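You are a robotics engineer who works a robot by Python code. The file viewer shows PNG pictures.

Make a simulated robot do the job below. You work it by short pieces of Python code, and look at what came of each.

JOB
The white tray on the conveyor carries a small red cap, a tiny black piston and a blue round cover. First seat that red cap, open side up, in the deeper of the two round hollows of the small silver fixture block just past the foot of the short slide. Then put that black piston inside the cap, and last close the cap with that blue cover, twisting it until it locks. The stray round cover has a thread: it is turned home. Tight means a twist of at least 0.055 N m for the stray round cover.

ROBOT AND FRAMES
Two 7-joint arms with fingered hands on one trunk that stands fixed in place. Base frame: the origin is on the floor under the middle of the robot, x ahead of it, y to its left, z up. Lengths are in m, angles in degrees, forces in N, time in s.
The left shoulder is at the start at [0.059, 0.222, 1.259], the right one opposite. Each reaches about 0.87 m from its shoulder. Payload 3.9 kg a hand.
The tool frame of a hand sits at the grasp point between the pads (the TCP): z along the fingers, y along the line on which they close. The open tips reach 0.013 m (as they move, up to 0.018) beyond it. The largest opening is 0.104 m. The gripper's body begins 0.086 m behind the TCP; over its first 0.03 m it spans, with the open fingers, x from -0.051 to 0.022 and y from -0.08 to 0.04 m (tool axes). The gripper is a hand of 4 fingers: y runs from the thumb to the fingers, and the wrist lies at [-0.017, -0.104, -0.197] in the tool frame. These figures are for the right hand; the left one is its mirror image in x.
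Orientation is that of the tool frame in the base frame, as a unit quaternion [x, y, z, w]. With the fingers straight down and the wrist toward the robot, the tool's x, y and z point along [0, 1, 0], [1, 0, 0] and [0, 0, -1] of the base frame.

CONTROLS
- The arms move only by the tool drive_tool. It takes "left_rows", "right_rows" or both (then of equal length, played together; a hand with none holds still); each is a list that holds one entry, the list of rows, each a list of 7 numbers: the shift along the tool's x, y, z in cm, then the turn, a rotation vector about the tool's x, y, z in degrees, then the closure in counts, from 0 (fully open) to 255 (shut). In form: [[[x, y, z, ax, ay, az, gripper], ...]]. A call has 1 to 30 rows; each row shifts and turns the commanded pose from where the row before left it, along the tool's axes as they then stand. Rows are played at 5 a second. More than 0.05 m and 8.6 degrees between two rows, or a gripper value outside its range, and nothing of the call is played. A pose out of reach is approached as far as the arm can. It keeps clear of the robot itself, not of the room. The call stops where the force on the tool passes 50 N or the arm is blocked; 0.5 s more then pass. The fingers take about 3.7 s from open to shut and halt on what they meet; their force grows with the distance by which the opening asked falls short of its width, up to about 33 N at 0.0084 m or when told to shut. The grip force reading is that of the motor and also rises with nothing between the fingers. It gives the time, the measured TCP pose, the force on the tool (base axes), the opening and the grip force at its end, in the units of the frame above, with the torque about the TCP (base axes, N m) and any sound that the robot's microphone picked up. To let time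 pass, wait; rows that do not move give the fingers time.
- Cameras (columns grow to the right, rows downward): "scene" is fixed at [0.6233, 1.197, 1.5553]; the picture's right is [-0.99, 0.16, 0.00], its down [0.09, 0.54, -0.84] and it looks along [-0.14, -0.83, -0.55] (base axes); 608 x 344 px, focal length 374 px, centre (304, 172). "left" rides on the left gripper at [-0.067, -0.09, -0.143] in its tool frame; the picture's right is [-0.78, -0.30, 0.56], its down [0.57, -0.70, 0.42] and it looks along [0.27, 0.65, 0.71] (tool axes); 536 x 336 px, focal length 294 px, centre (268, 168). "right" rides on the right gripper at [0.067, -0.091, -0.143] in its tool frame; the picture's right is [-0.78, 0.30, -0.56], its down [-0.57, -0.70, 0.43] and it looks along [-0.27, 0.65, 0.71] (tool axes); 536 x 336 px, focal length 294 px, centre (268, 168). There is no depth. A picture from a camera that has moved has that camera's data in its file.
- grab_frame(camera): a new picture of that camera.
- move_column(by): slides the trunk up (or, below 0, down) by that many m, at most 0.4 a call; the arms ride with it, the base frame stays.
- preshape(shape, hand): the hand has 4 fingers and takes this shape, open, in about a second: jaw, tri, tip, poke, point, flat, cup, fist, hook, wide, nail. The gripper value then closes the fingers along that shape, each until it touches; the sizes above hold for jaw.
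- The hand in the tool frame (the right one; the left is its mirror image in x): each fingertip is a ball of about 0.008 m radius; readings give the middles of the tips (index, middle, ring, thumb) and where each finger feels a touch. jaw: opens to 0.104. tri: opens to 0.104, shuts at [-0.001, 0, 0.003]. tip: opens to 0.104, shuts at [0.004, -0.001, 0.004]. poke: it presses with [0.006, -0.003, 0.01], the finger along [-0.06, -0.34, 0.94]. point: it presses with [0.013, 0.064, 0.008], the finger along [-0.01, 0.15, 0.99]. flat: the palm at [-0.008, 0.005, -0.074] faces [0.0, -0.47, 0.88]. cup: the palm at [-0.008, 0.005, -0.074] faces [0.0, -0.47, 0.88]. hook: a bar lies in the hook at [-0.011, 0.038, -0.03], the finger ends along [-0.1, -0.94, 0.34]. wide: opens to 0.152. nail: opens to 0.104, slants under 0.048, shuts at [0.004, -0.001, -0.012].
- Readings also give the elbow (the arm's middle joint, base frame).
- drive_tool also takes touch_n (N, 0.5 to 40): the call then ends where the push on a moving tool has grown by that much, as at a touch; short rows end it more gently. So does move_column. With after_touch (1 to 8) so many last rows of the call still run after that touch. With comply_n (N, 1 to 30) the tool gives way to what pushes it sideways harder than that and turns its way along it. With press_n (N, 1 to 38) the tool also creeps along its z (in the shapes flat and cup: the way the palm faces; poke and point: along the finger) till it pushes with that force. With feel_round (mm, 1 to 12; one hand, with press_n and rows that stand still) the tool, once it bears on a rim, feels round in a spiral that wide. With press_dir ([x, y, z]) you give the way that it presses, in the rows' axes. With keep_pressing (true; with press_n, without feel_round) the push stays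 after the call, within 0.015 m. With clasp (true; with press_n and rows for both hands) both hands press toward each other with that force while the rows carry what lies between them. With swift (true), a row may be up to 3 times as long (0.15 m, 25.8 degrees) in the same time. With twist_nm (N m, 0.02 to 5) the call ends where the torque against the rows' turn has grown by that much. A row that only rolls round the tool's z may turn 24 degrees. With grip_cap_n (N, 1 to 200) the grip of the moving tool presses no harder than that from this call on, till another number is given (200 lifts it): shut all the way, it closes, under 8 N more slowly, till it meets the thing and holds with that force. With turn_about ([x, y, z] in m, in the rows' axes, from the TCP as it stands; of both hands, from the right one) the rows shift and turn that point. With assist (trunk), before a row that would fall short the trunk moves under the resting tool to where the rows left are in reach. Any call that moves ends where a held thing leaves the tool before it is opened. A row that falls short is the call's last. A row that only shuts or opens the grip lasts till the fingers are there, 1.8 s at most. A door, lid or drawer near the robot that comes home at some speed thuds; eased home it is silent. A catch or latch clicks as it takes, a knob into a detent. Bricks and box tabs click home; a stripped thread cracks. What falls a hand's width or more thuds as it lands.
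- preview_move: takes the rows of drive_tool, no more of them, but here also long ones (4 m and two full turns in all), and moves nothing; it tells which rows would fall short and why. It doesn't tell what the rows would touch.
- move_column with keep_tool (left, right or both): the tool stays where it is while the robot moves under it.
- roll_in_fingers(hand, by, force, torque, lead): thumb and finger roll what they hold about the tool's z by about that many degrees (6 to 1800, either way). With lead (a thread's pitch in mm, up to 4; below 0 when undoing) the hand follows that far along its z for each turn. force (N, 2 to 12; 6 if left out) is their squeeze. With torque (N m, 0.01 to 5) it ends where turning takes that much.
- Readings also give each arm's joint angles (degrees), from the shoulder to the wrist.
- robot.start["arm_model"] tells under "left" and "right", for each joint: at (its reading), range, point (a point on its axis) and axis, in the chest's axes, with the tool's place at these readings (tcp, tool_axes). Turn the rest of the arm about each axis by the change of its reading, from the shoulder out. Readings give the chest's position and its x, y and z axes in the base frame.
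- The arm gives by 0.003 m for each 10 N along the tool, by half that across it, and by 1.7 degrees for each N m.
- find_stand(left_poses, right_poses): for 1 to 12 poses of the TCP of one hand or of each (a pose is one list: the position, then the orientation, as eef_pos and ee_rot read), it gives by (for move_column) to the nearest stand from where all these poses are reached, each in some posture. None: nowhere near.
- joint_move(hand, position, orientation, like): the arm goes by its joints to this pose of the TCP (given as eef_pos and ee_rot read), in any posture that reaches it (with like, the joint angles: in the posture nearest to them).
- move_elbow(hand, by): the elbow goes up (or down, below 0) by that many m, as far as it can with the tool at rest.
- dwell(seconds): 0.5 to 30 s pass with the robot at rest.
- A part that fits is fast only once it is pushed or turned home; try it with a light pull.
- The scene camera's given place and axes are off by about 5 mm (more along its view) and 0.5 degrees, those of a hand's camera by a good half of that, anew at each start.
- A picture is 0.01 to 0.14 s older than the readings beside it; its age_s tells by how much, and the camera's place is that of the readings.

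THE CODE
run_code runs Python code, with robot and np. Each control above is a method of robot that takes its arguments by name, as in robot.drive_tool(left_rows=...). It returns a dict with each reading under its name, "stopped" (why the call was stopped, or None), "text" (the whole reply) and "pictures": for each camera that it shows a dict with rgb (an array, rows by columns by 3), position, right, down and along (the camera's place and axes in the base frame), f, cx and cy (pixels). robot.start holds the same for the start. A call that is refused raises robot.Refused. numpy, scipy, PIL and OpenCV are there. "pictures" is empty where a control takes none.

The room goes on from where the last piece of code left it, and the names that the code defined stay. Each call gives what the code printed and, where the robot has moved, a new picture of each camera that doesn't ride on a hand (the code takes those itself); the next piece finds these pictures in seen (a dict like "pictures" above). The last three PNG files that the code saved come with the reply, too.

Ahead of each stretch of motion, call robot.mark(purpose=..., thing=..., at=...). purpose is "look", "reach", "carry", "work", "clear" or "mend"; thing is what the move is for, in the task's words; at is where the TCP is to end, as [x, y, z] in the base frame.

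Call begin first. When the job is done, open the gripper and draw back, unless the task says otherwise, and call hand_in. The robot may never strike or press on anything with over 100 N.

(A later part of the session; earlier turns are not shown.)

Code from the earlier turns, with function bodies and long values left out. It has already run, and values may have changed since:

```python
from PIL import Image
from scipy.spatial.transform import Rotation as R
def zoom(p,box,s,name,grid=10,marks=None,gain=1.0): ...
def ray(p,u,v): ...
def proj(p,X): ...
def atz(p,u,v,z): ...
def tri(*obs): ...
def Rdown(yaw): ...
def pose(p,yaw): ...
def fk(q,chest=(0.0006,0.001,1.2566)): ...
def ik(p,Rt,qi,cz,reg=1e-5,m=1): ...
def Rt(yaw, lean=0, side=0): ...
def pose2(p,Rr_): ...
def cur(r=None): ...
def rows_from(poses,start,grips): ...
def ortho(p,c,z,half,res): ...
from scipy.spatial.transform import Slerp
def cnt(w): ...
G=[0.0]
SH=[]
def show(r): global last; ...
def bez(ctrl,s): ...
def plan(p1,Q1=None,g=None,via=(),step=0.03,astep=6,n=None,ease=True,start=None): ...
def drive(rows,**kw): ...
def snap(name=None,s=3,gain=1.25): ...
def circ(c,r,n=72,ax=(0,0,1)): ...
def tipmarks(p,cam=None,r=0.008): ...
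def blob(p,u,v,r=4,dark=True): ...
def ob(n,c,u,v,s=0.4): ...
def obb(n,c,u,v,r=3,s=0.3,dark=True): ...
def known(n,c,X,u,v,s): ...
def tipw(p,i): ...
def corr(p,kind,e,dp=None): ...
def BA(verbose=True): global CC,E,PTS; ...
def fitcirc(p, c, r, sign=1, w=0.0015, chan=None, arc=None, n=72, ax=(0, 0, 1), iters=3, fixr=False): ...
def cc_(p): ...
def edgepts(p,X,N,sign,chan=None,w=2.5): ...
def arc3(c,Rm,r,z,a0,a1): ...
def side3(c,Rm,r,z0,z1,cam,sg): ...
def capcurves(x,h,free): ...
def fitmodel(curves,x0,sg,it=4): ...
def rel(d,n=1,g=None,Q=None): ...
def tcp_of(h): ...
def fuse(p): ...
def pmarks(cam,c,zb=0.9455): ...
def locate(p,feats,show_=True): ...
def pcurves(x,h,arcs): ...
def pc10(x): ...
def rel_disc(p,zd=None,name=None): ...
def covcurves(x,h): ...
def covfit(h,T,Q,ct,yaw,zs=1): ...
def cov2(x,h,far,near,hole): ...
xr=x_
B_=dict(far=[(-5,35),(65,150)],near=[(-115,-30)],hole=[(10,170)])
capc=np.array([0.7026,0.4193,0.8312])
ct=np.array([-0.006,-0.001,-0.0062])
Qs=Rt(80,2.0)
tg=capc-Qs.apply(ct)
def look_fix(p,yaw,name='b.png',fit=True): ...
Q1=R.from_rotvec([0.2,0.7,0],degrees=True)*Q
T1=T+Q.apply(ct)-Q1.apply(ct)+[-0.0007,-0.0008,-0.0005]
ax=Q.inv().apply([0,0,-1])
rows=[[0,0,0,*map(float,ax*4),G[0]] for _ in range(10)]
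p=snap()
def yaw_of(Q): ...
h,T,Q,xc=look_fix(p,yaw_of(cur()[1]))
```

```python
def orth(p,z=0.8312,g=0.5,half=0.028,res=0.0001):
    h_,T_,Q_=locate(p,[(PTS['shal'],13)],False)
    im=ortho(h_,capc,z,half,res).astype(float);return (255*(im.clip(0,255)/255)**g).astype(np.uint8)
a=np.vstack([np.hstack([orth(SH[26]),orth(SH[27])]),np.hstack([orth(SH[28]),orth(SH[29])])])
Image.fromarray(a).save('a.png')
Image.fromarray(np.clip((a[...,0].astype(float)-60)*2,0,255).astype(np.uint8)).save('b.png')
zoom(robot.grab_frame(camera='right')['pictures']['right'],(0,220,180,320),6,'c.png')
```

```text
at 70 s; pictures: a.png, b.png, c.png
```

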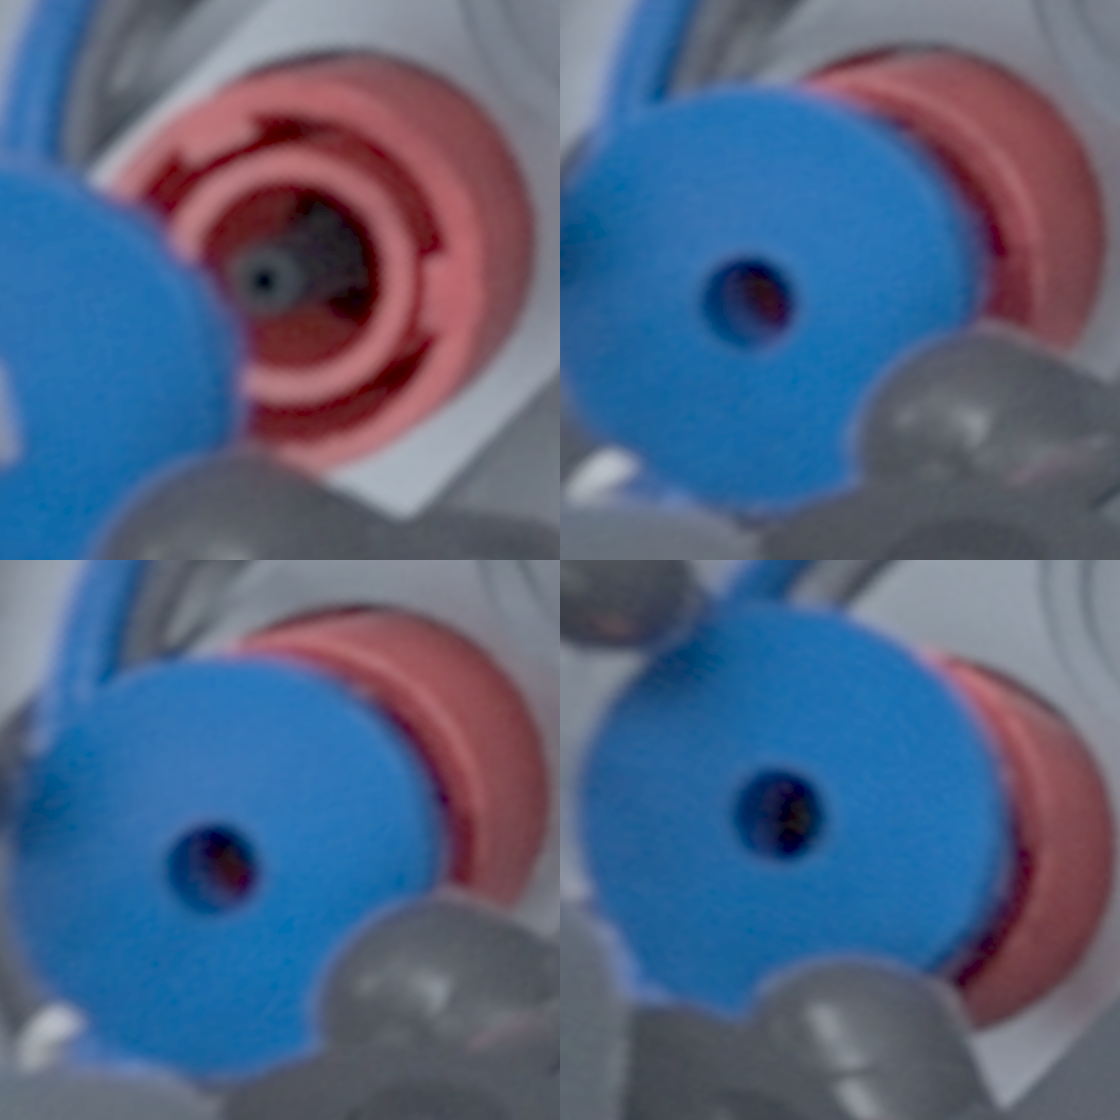

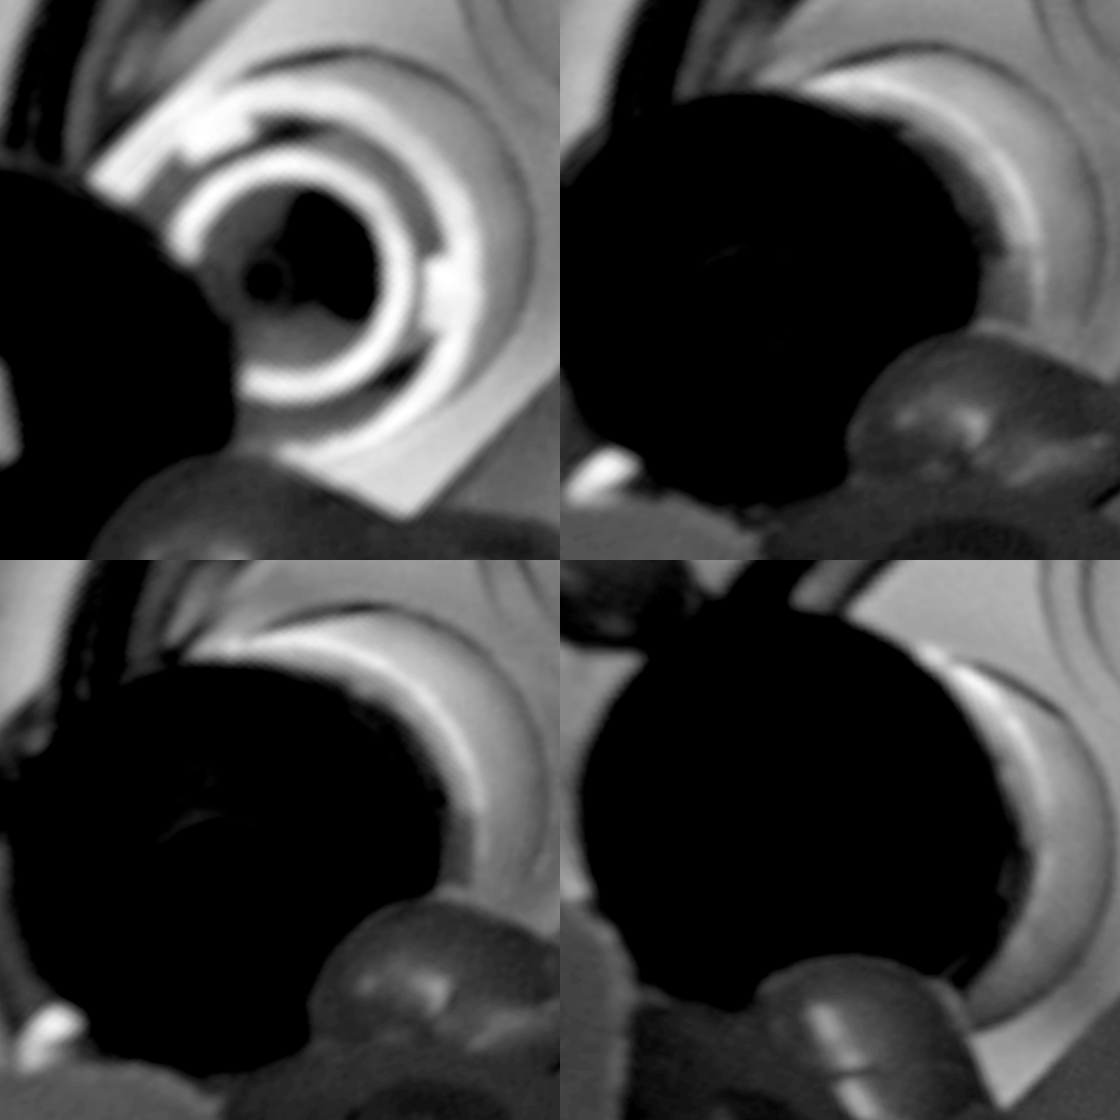

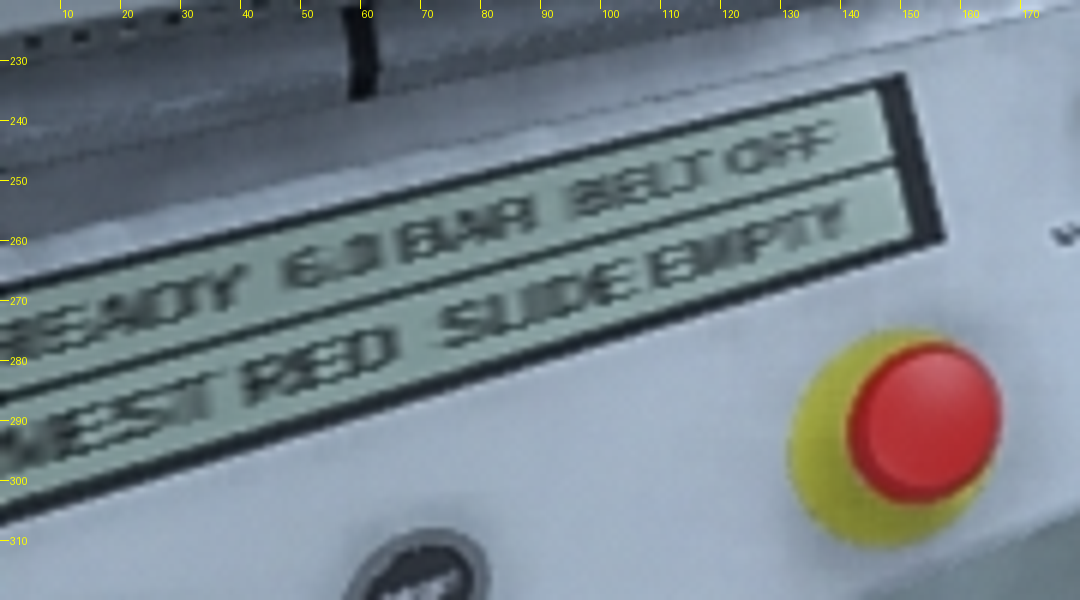

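```python
ct=np.array([-0.0057,-0.0009,-0.0062])
ax=Q.inv().apply([0,0,-1]);print(ax)
rows=[[0,0,0,*map(float,ax*4.5),G[0]] for _ in range(13)]
r=drive(rows,turn_about=list(map(float,ct)),press_n=3,twist_nm=0.07)
p=snap('a.png')
h,T,Q,xc=look_fix(p,yaw_of(cur()[1]))
```

```text
[-0.009  -0.0408  0.9991]
t 72.8 stop None pos [0.7074 0.4225 0.8283] yaw -18.8 z [ 0.0407 -0.0053 -0.9992]
   left_contact_force [0.6, -0.5, 2.3]
   left_moment [0.0, 0.03, 0.0]
   left_finger_gap 0.0329
   left_gripper_force 6.2
   left_shape nail
   left_fingertips [[-0.0086, 0.0229, -0.012], [0.0111, -0.0016, -0.0567], [0.0308, -0.0045, -0.0638], [0.0, -0.0263, -0.0135]]
   left_touch [[-0.0107, 0.0177, -0.0052], None, None, [0.0007, -0.0195, -0.0047]]
   left_joint angles [38.0, 49.3, -23.7, 62.7, 67.5, -53.6, -18.5]
   left_elbow [0.2584, 0.4119, 1.0388]
  * left joints allow a turn about the tool's z of [20.0, -110.0]
   chest [0.0016, 0.001, 1.167]
shot 30
T [0.7067 0.4232 0.8285] [ 0.0401 -0.0054 -0.9992]
cover [703.4165 418.1214 834.7651  -1.3001  -0.0927] [-0.0058 -0.0012 -0.0064]
at 73 s; pictures: scene, a.png, b.png, c.png
```

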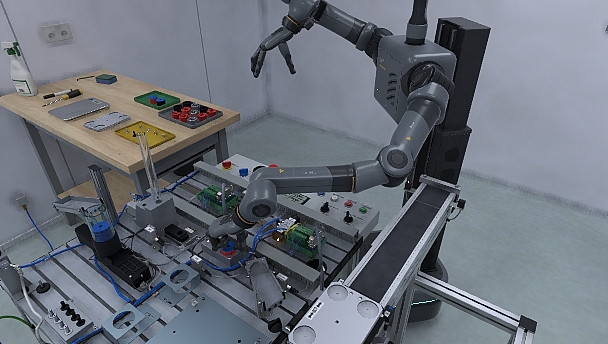

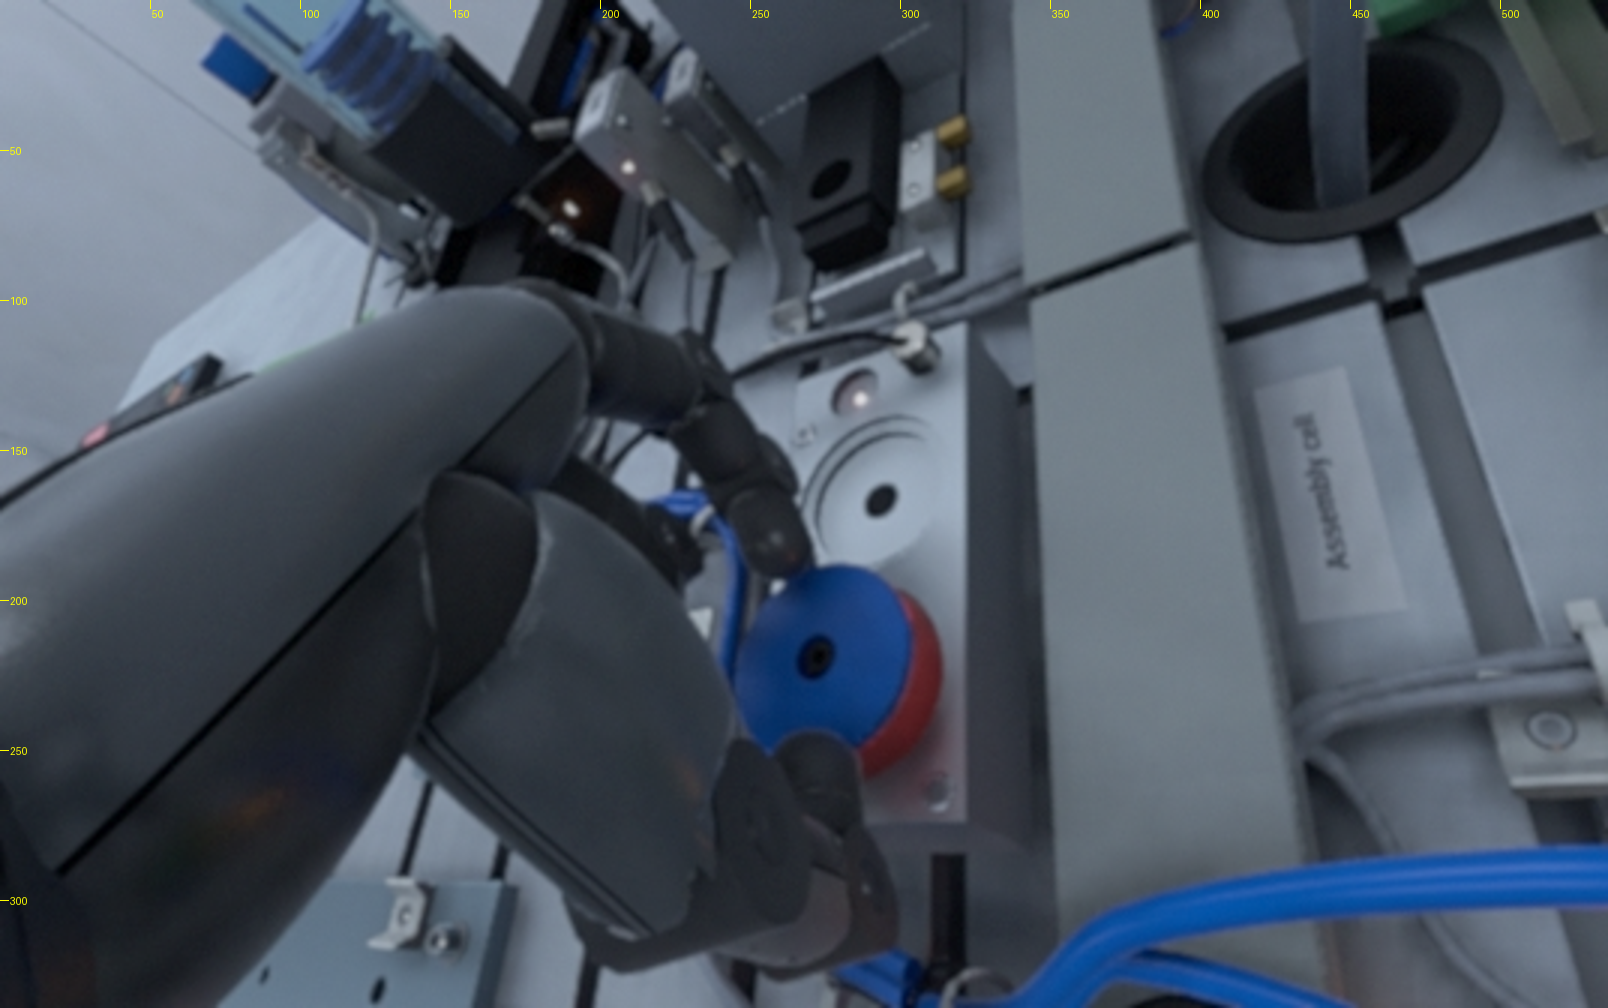

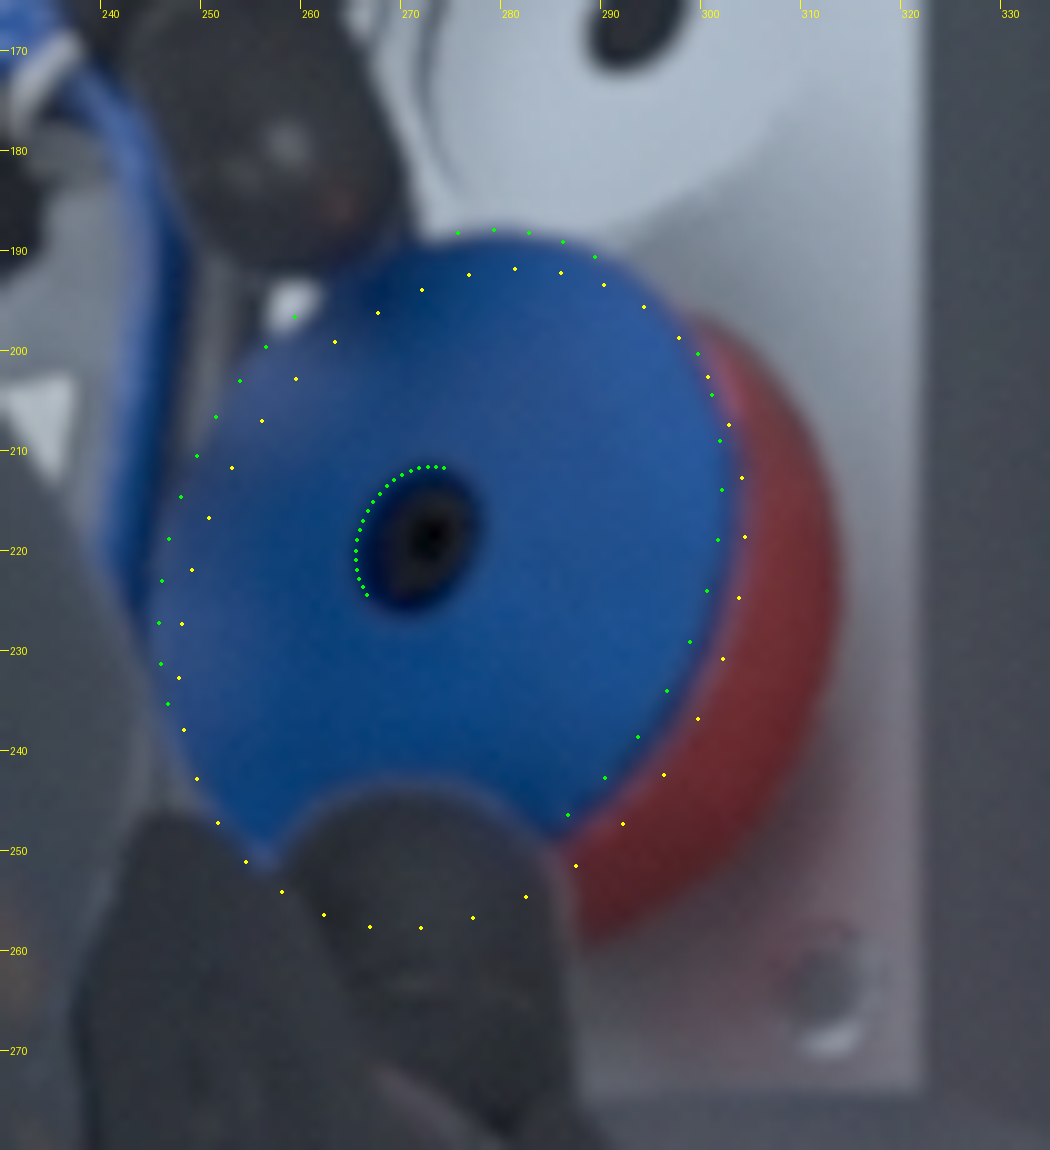

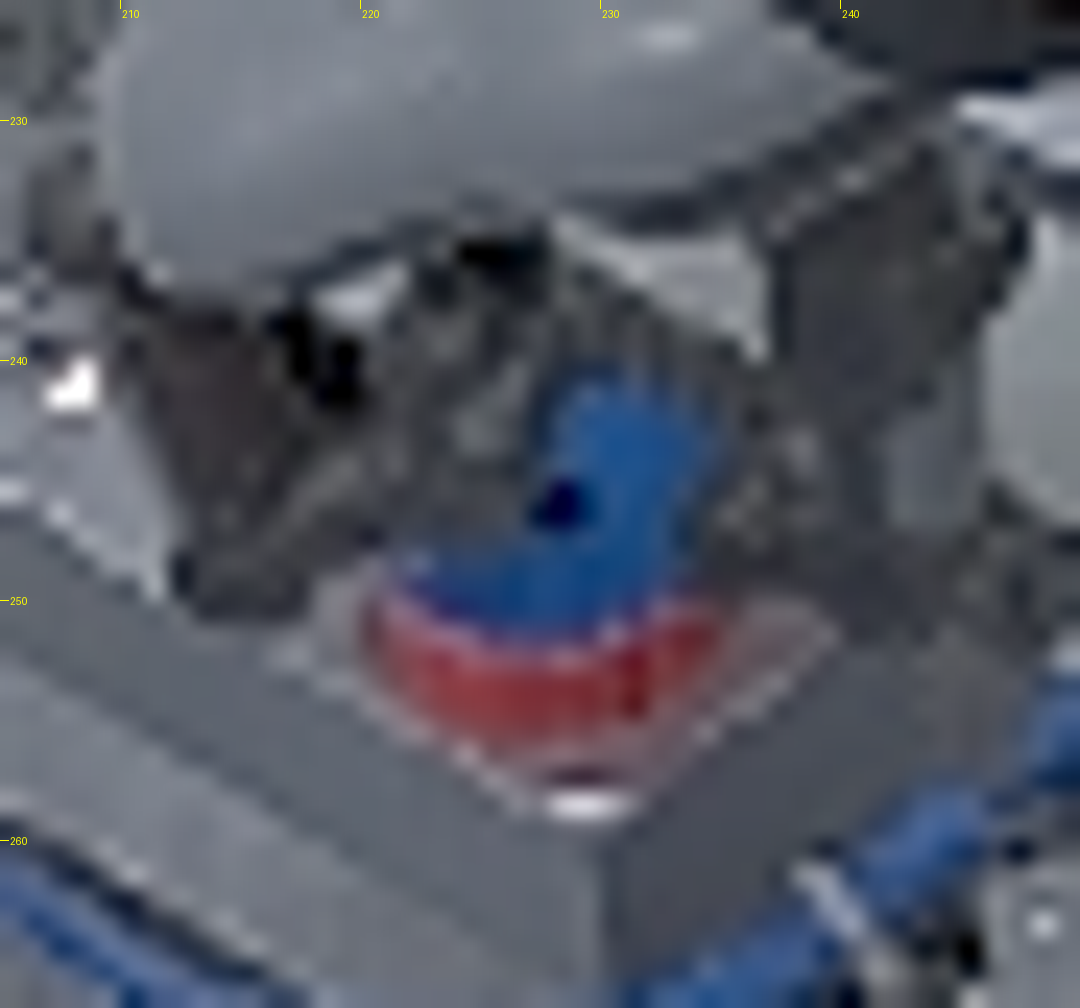

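```python
print(r['text'])
ax=Q.inv().apply([0,0,-1]);print(ax)
rows=[[0,0,0,*map(float,ax*2.5),G[0]] for _ in range(6)]
pv=robot.preview_move(left_rows=[rows])['text'];print(pv)
if pv.startswith('every'):
    r=drive(rows,turn_about=list(map(float,ct)),press_n=4,twist_nm=0.08)
    p=snap('a.png')
    h,T,Q,xc=look_fix(p,yaw_of(cur()[1]))
```

```text
time: 72.8
left_eef_pos: [0.7074, 0.4225, 0.8283]
left_ee_rot: [0.813, 0.582, 0.015, 0.014]
left_contact_force: [0.6, -0.5, 2.3]
left_moment: [0.0, 0.03, 0.0]
left_finger_gap: 0.0329
left_gripper_force: 6.2
left_shape: nail
left_fingertips: [[-0.0086, 0.0229, -0.012], [0.0111, -0.0016, -0.0567], [0.0308, -0.0045, -0.0638], [0.0, -0.0263, -0.0135]]
left_touch: [[-0.0107, 0.0177, -0.0052], -, -, [0.0007, -0.0195, -0.0047]]
left_joint angles: [38.0, 49.3, -23.7, 62.7, 67.5, -53.6, -18.5]
left_elbow: [0.2584, 0.4119, 1.0388]
right_eef_pos: [0.5192, 0.0115, 1.1766]
right_ee_rot: [0.707, 0.707, 0.0, -0.001]
right_contact_force: [-0.4, -0.1, 0.0]
right_moment: [0.02, 0.02, 0.01]
right_finger_gap: 0.1037
right_gripper_force: 0.1
right_shape: jaw
right_fingertips: [[0.0126, 0.0595, 0.0031], [-0.0111, 0.0597, 0.0037], [-0.035, 0.0602, -0.0004], [0.0004, -0.06, 0.0006]]
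right_joint angles: [105.3, 52.6, -65.6, 96.1, -99.8, 90.7, -113.8]
right_elbow: [0.3318, -0.3304, 1.3099]
left joints allow a turn about the tool's z of: [20.0, -110.0]
trunk travel left (down, up): [-0.62, 0.32]
chest position: [0.0016, 0.001, 1.167]
chest axes: [[1.0, -0.0001, 0.0001], [0.0001, 1.0, 0.0002], [-0.0001, -0.0002, 1.0]]
[-0.0078 -0.0397  0.9992]
every row is in reach
left fingertips at the last pose, as now bent (base frame): [[0.72, 0.403, 0.84], [0.709, 0.435, 0.884], [0.717, 0.452, 0.891], [0.684, 0.438, 0.839]]
t 74.5 stop None pos [0.7078 0.4214 0.8267] yaw -33.6 z [ 0.0372 -0.0186 -0.9991]
   left_contact_force [1.9, -0.1, 4.7]
   left_moment [0.04, 0.0, 0.05]
   left_finger_gap 0.0335
   left_gripper_force 6.4
   left_shape nail
   left_fingertips [[-0.0086, 0.0229, -0.012], [0.0111, -0.0016, -0.0567], [0.0308, -0.0045, -0.0638], [0.0, -0.0263, -0.0135]]
   left_touch [[-0.0103, 0.0178, -0.0059], None, None, [0.0003, -0.0206, -0.0054]]
   left_joint angles [45.6, 46.6, -22.4, 48.9, 79.4, -60.7, -44.5]
   left_elbow [0.288, 0.3968, 1.0549]
  * left joints allow a turn about the tool's z of [10.0, -130.0]
   chest [-0.0, 0.0002, 1.1674]
shot 31
T [0.7052 0.418  0.8254] [ 0.0355 -0.019  -0.9992]
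cover [700.8765 414.038  831.8922  -1.7902   0.7147] [-0.0057 -0.0011 -0.0066]
at 74 s; pictures: scene, a.png, b.png, c.png
```

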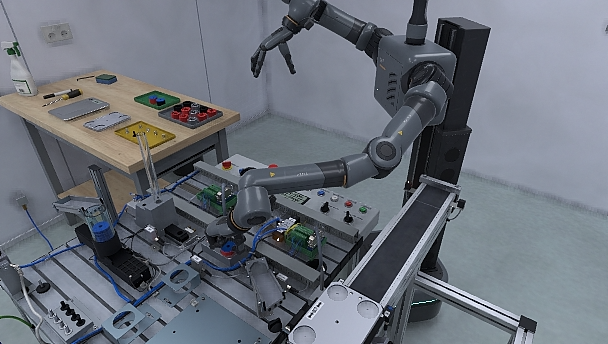

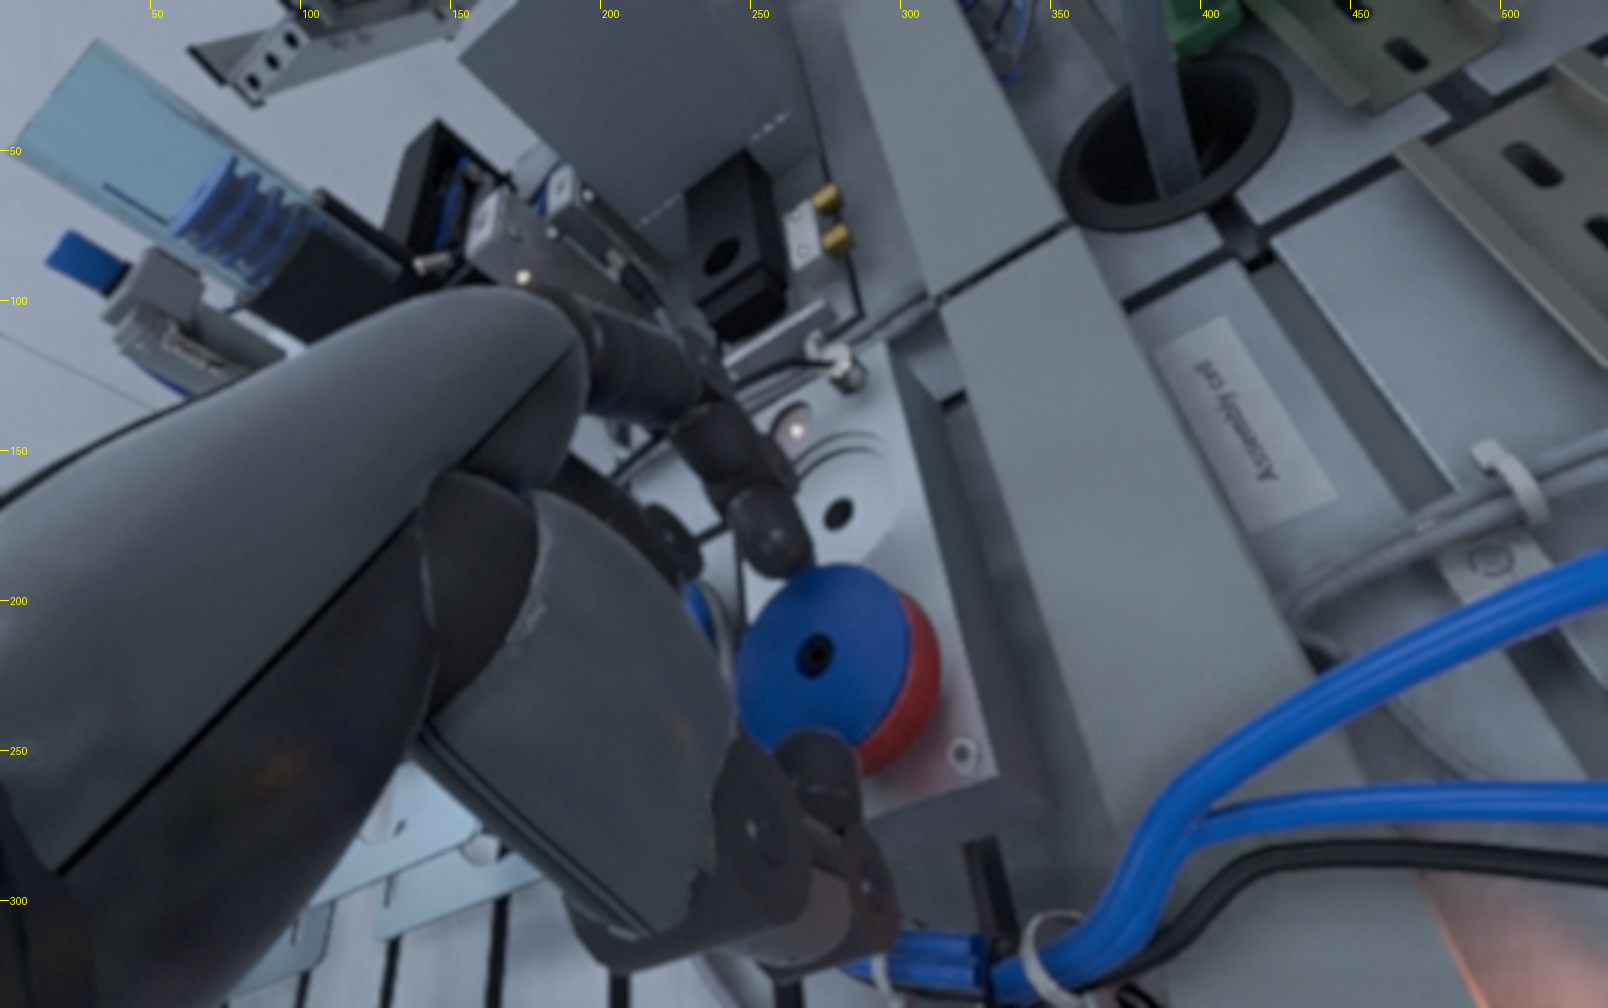

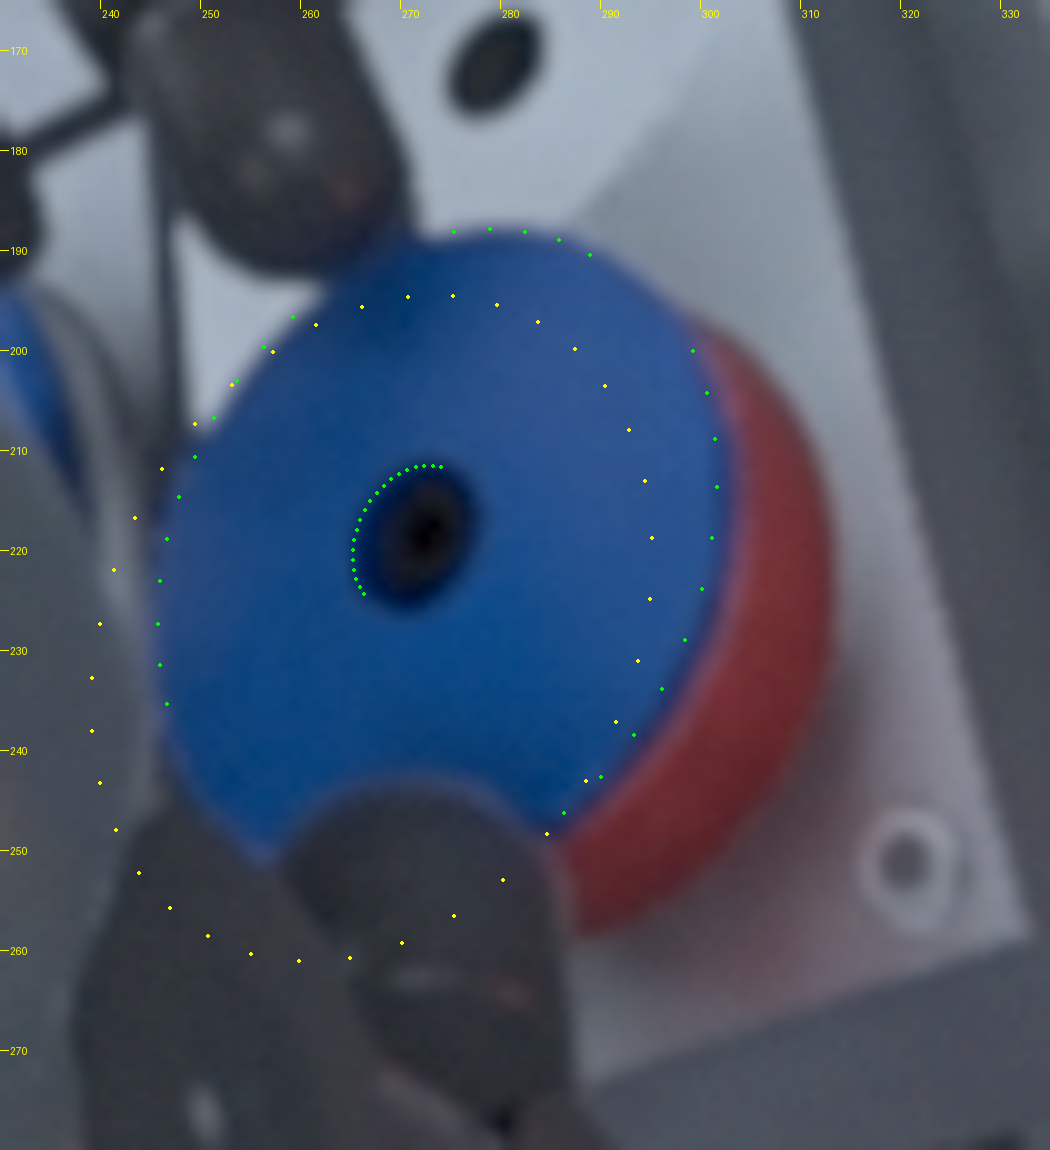

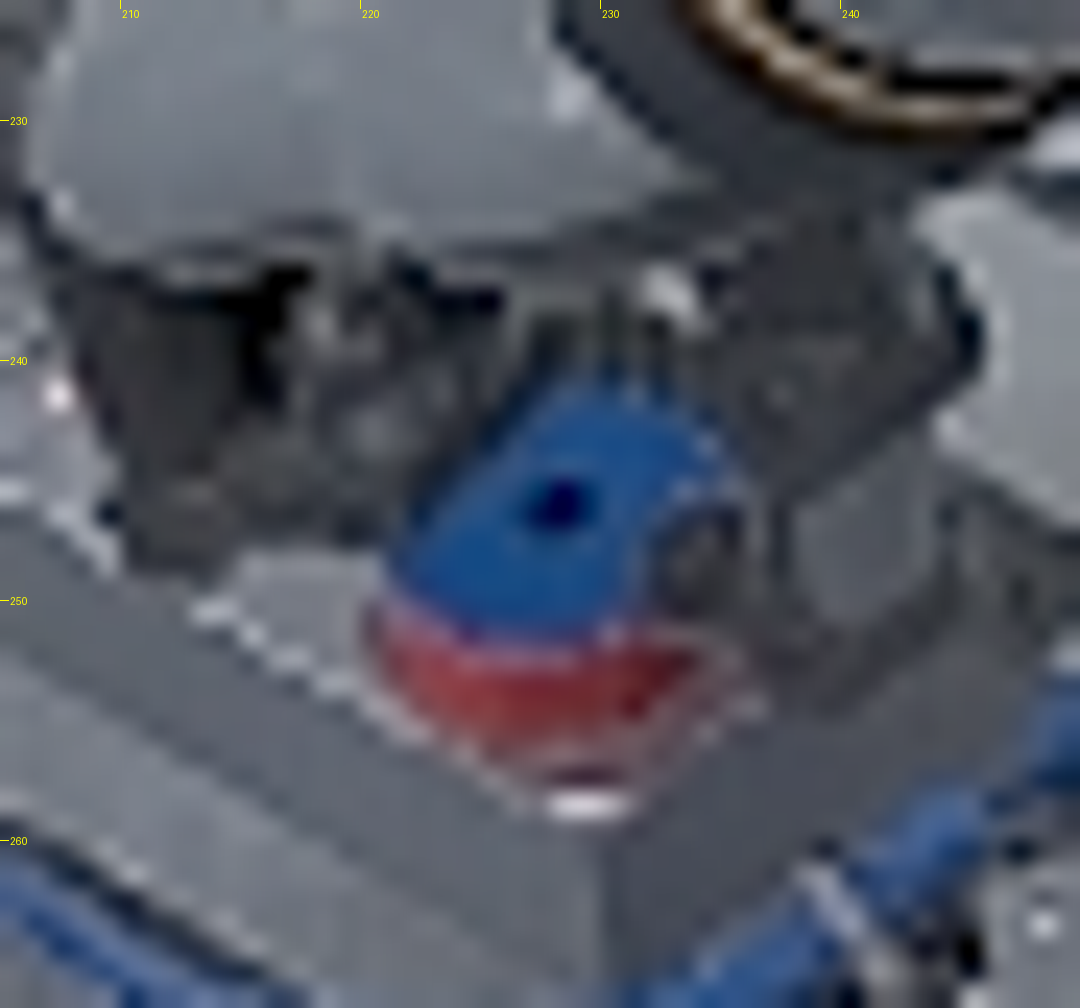

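```python
h,T,Q=locate(p,[(PTS['shal'],8)])
print(T,T+Q.apply(ct))
robot.mark(purpose='work',thing='blue round cover',at=[0.700,0.423,0.828])
g=cnt(0.046)
cc0=T+Q.apply(ct)
ys=np.linspace(0,1,13)[1:]
sl=Slerp([0,1],R.concatenate([Q,Rt(40,1.3)]))
poses=[(T+[0,0,0.0012],Q),(T+[0,0,0.0012],Q)]
for t in ys:
    s=0.5*t+0.5*(3*t*t-2*t**3);Qi=sl(s)
    poses.append((cc0+[0,0,0.0012+0.004*np.sin(np.pi*t)]-Qi.apply(ct),Qi))
rows=rows_from(poses,(T,Q),[G[0]]+[g]*13)
rows[1][:6]=[0]*6
print(np.round(rows,2))
r=drive(rows)
p=snap()
h,T,Q,xc=look_fix(p,yaw_of(cur()[1]))
zoom(robot.grab_frame(camera='right')['pictures']['right'],(0,220,180,320),6,'a.png')
```

```text
res [-0.2 -0.1 -0.9 -0.3  0.   0.2 -0.4 -0. ]
[0.7081 0.4223 0.8275] [0.704  0.4182 0.8336]
[[  0.     0.    -0.12   0.     0.     0.   196.15]
 [  0.     0.     0.     0.     0.     0.   142.21]
 [  0.01  -0.03  -0.1    0.06   0.1   -3.79 142.21]
 [  0.01  -0.05  -0.1    0.08   0.14  -5.07 142.21]
 [  0.01  -0.06  -0.08   0.09   0.17  -6.09 142.21]
 [  0.01  -0.07  -0.07   0.1    0.19  -6.85 142.21]
 [  0.01  -0.07  -0.04   0.11   0.2   -7.37 142.21]
 [  0.01  -0.08  -0.02   0.11   0.21  -7.62 142.21]
 [  0.01  -0.08   0.01   0.11   0.21  -7.62 142.21]
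 [  0.01  -0.08   0.04   0.11   0.2   -7.37 142.21]
 [  0.01  -0.07   0.06   0.1    0.19  -6.85 142.21]
 [  0.01  -0.06   0.08   0.09   0.17  -6.09 142.21]
 [  0.01  -0.05   0.1    0.08   0.14  -5.07 142.21]
 [  0.01  -0.04   0.1    0.06   0.1   -3.79 142.21]]
t 78.6 stop None pos [0.7004 0.4234 0.8285] yaw 39.9 z [ 0.0202  0.0149 -0.9997]
   left_contact_force [0.3, 0.8, -0.1]
   left_moment [0.0, 0.03, -0.02]
   left_finger_gap 0.0455
   left_gripper_force 0.0
   left_shape nail
   left_fingertips [[-0.0103, 0.0298, -0.0112], [0.011, -0.004, -0.0462], [0.0305, -0.0066, -0.0539], [0.0005, -0.032, -0.0133]]
   left_joint angles [35.0, 41.2, -26.8, 70.1, 17.5, -69.7, 61.2]
   left_elbow [0.2582, 0.3834, 1.0049]
  * left joints allow a turn about the tool's z of [80.0, -60.0]
   chest [-0.0004, 0.0001, 1.1672]
shot 32
T [0.7007 0.4239 0.8283] [ 0.019   0.0164 -0.9997]
cover [703.2746 418.4865 834.4287  -0.4727  -1.2159] [-0.0058 -0.0014 -0.0062]
at 79 s; pictures: scene, b.png, c.png, a.png
```

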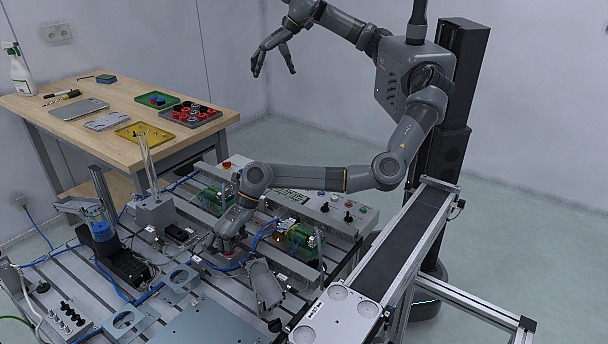

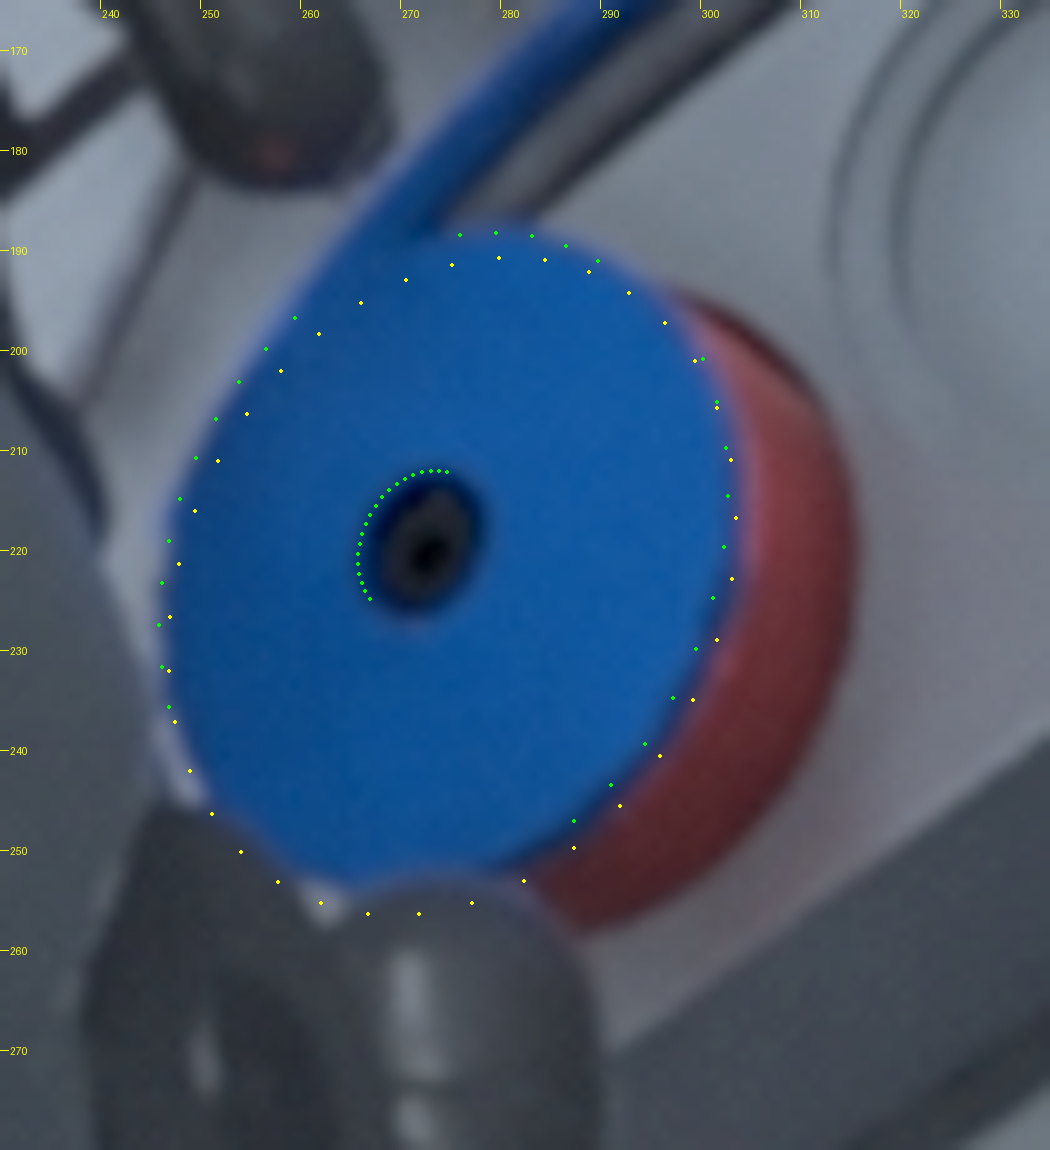

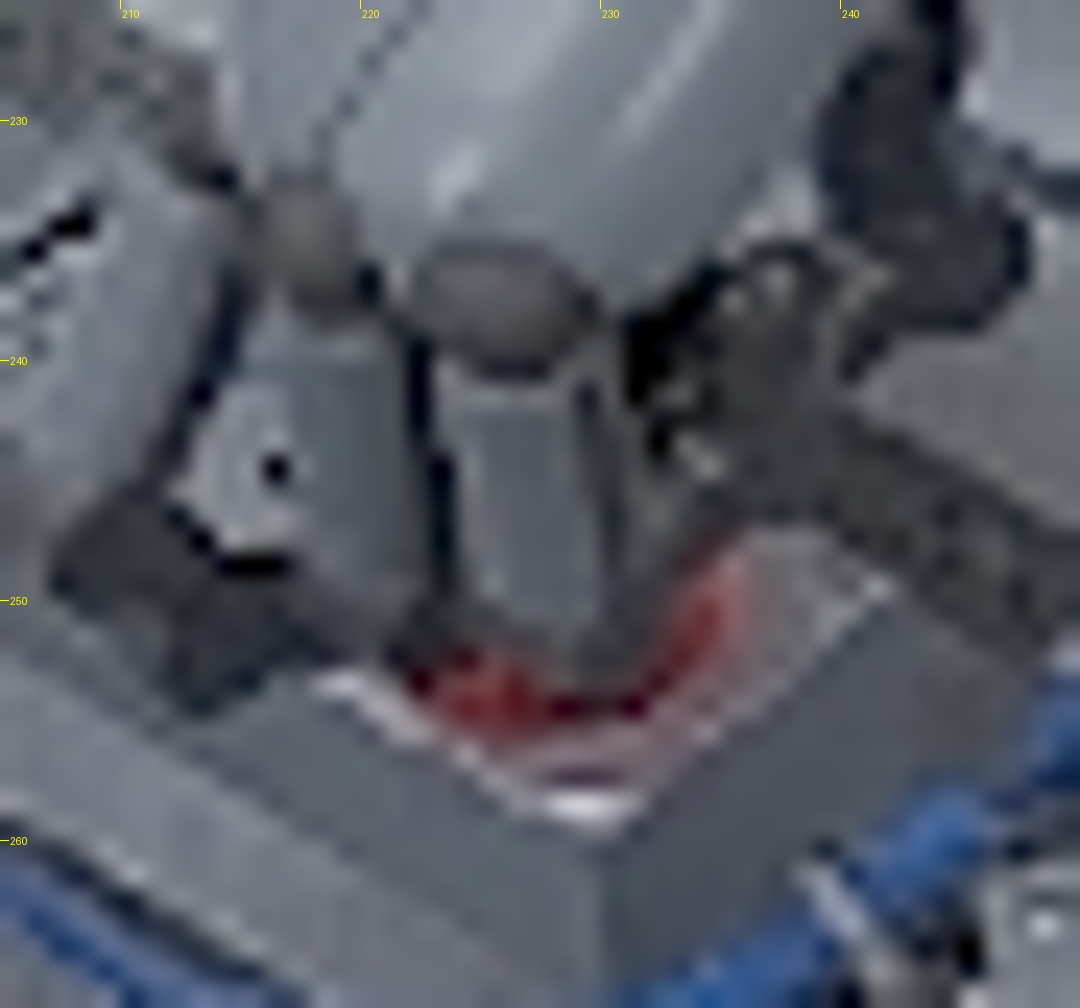

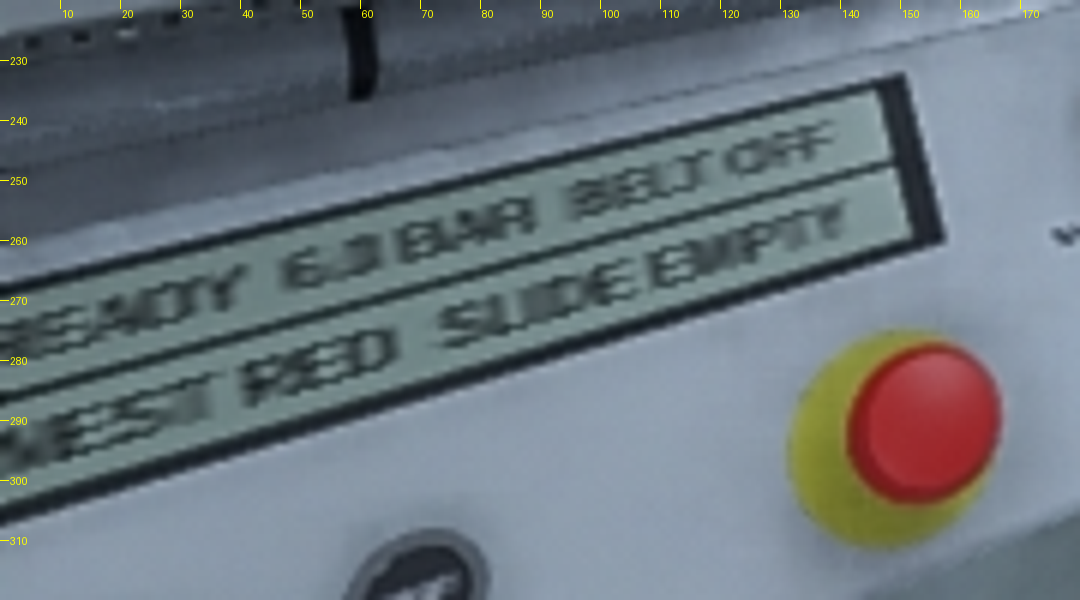

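```python
r=drive([[0,0,0.04,0,0,0,G[0]],[0,0,0,0,0,0,cnt(0.024)],[0,0,0,0,0,0,cnt(0.024)]],grip_cap_n=8)
p=snap()
h,T,Q,xc=look_fix(p,yaw_of(cur()[1]))
print('touch',[T+Q.apply(t)-xc[:3]/1000 for t in r.get('left_touch',[]) if t])
rr=robot.grab_frame(camera='left');print(rr['text'][:600])
```

```text
t 80.3 stop None pos [0.7007 0.4232 0.8285] yaw 39.8 z [ 0.0184  0.0157 -0.9997]
   left_contact_force [-0.1, -0.8, 2.9]
   left_mean force [0.64, -0.42, 2.02]
   left_moment [-0.01, 0.0, -0.01]
   left_finger_gap 0.0329
   left_gripper_force 7.5
   left_shape nail
   left_fingertips [[-0.0093, 0.0227, -0.0115], [0.0115, -0.0038, -0.0552], [0.0303, -0.006, -0.062], [-0.0001, -0.0257, -0.0128]]
   left_touch [[-0.0071, 0.0189, -0.0049], None, None, [-0.0041, -0.0211, -0.0052]]
   left_joint angles [35.0, 41.2, -26.8, 70.0, 17.6, -69.6, 61.0]
   left_elbow [0.2582, 0.3834, 1.0049]
  * left joints allow a turn about the tool's z of [80.0, -50.0]
   chest [-0.0006, -0.0003, 1.1672]
shot 33
T [0.7009 0.4239 0.8283] [ 0.018   0.017  -0.9997]
cover [703.2578 418.7676 834.4736  -0.9082  -0.4268] [-0.0054 -0.0014 -0.0062]
touch [array([ 0.0166,  0.0117, -0.0008]), array([-0.016 , -0.0117, -0.0015])]
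taken
at 80 s; pictures: scene, b.png, c.png
```

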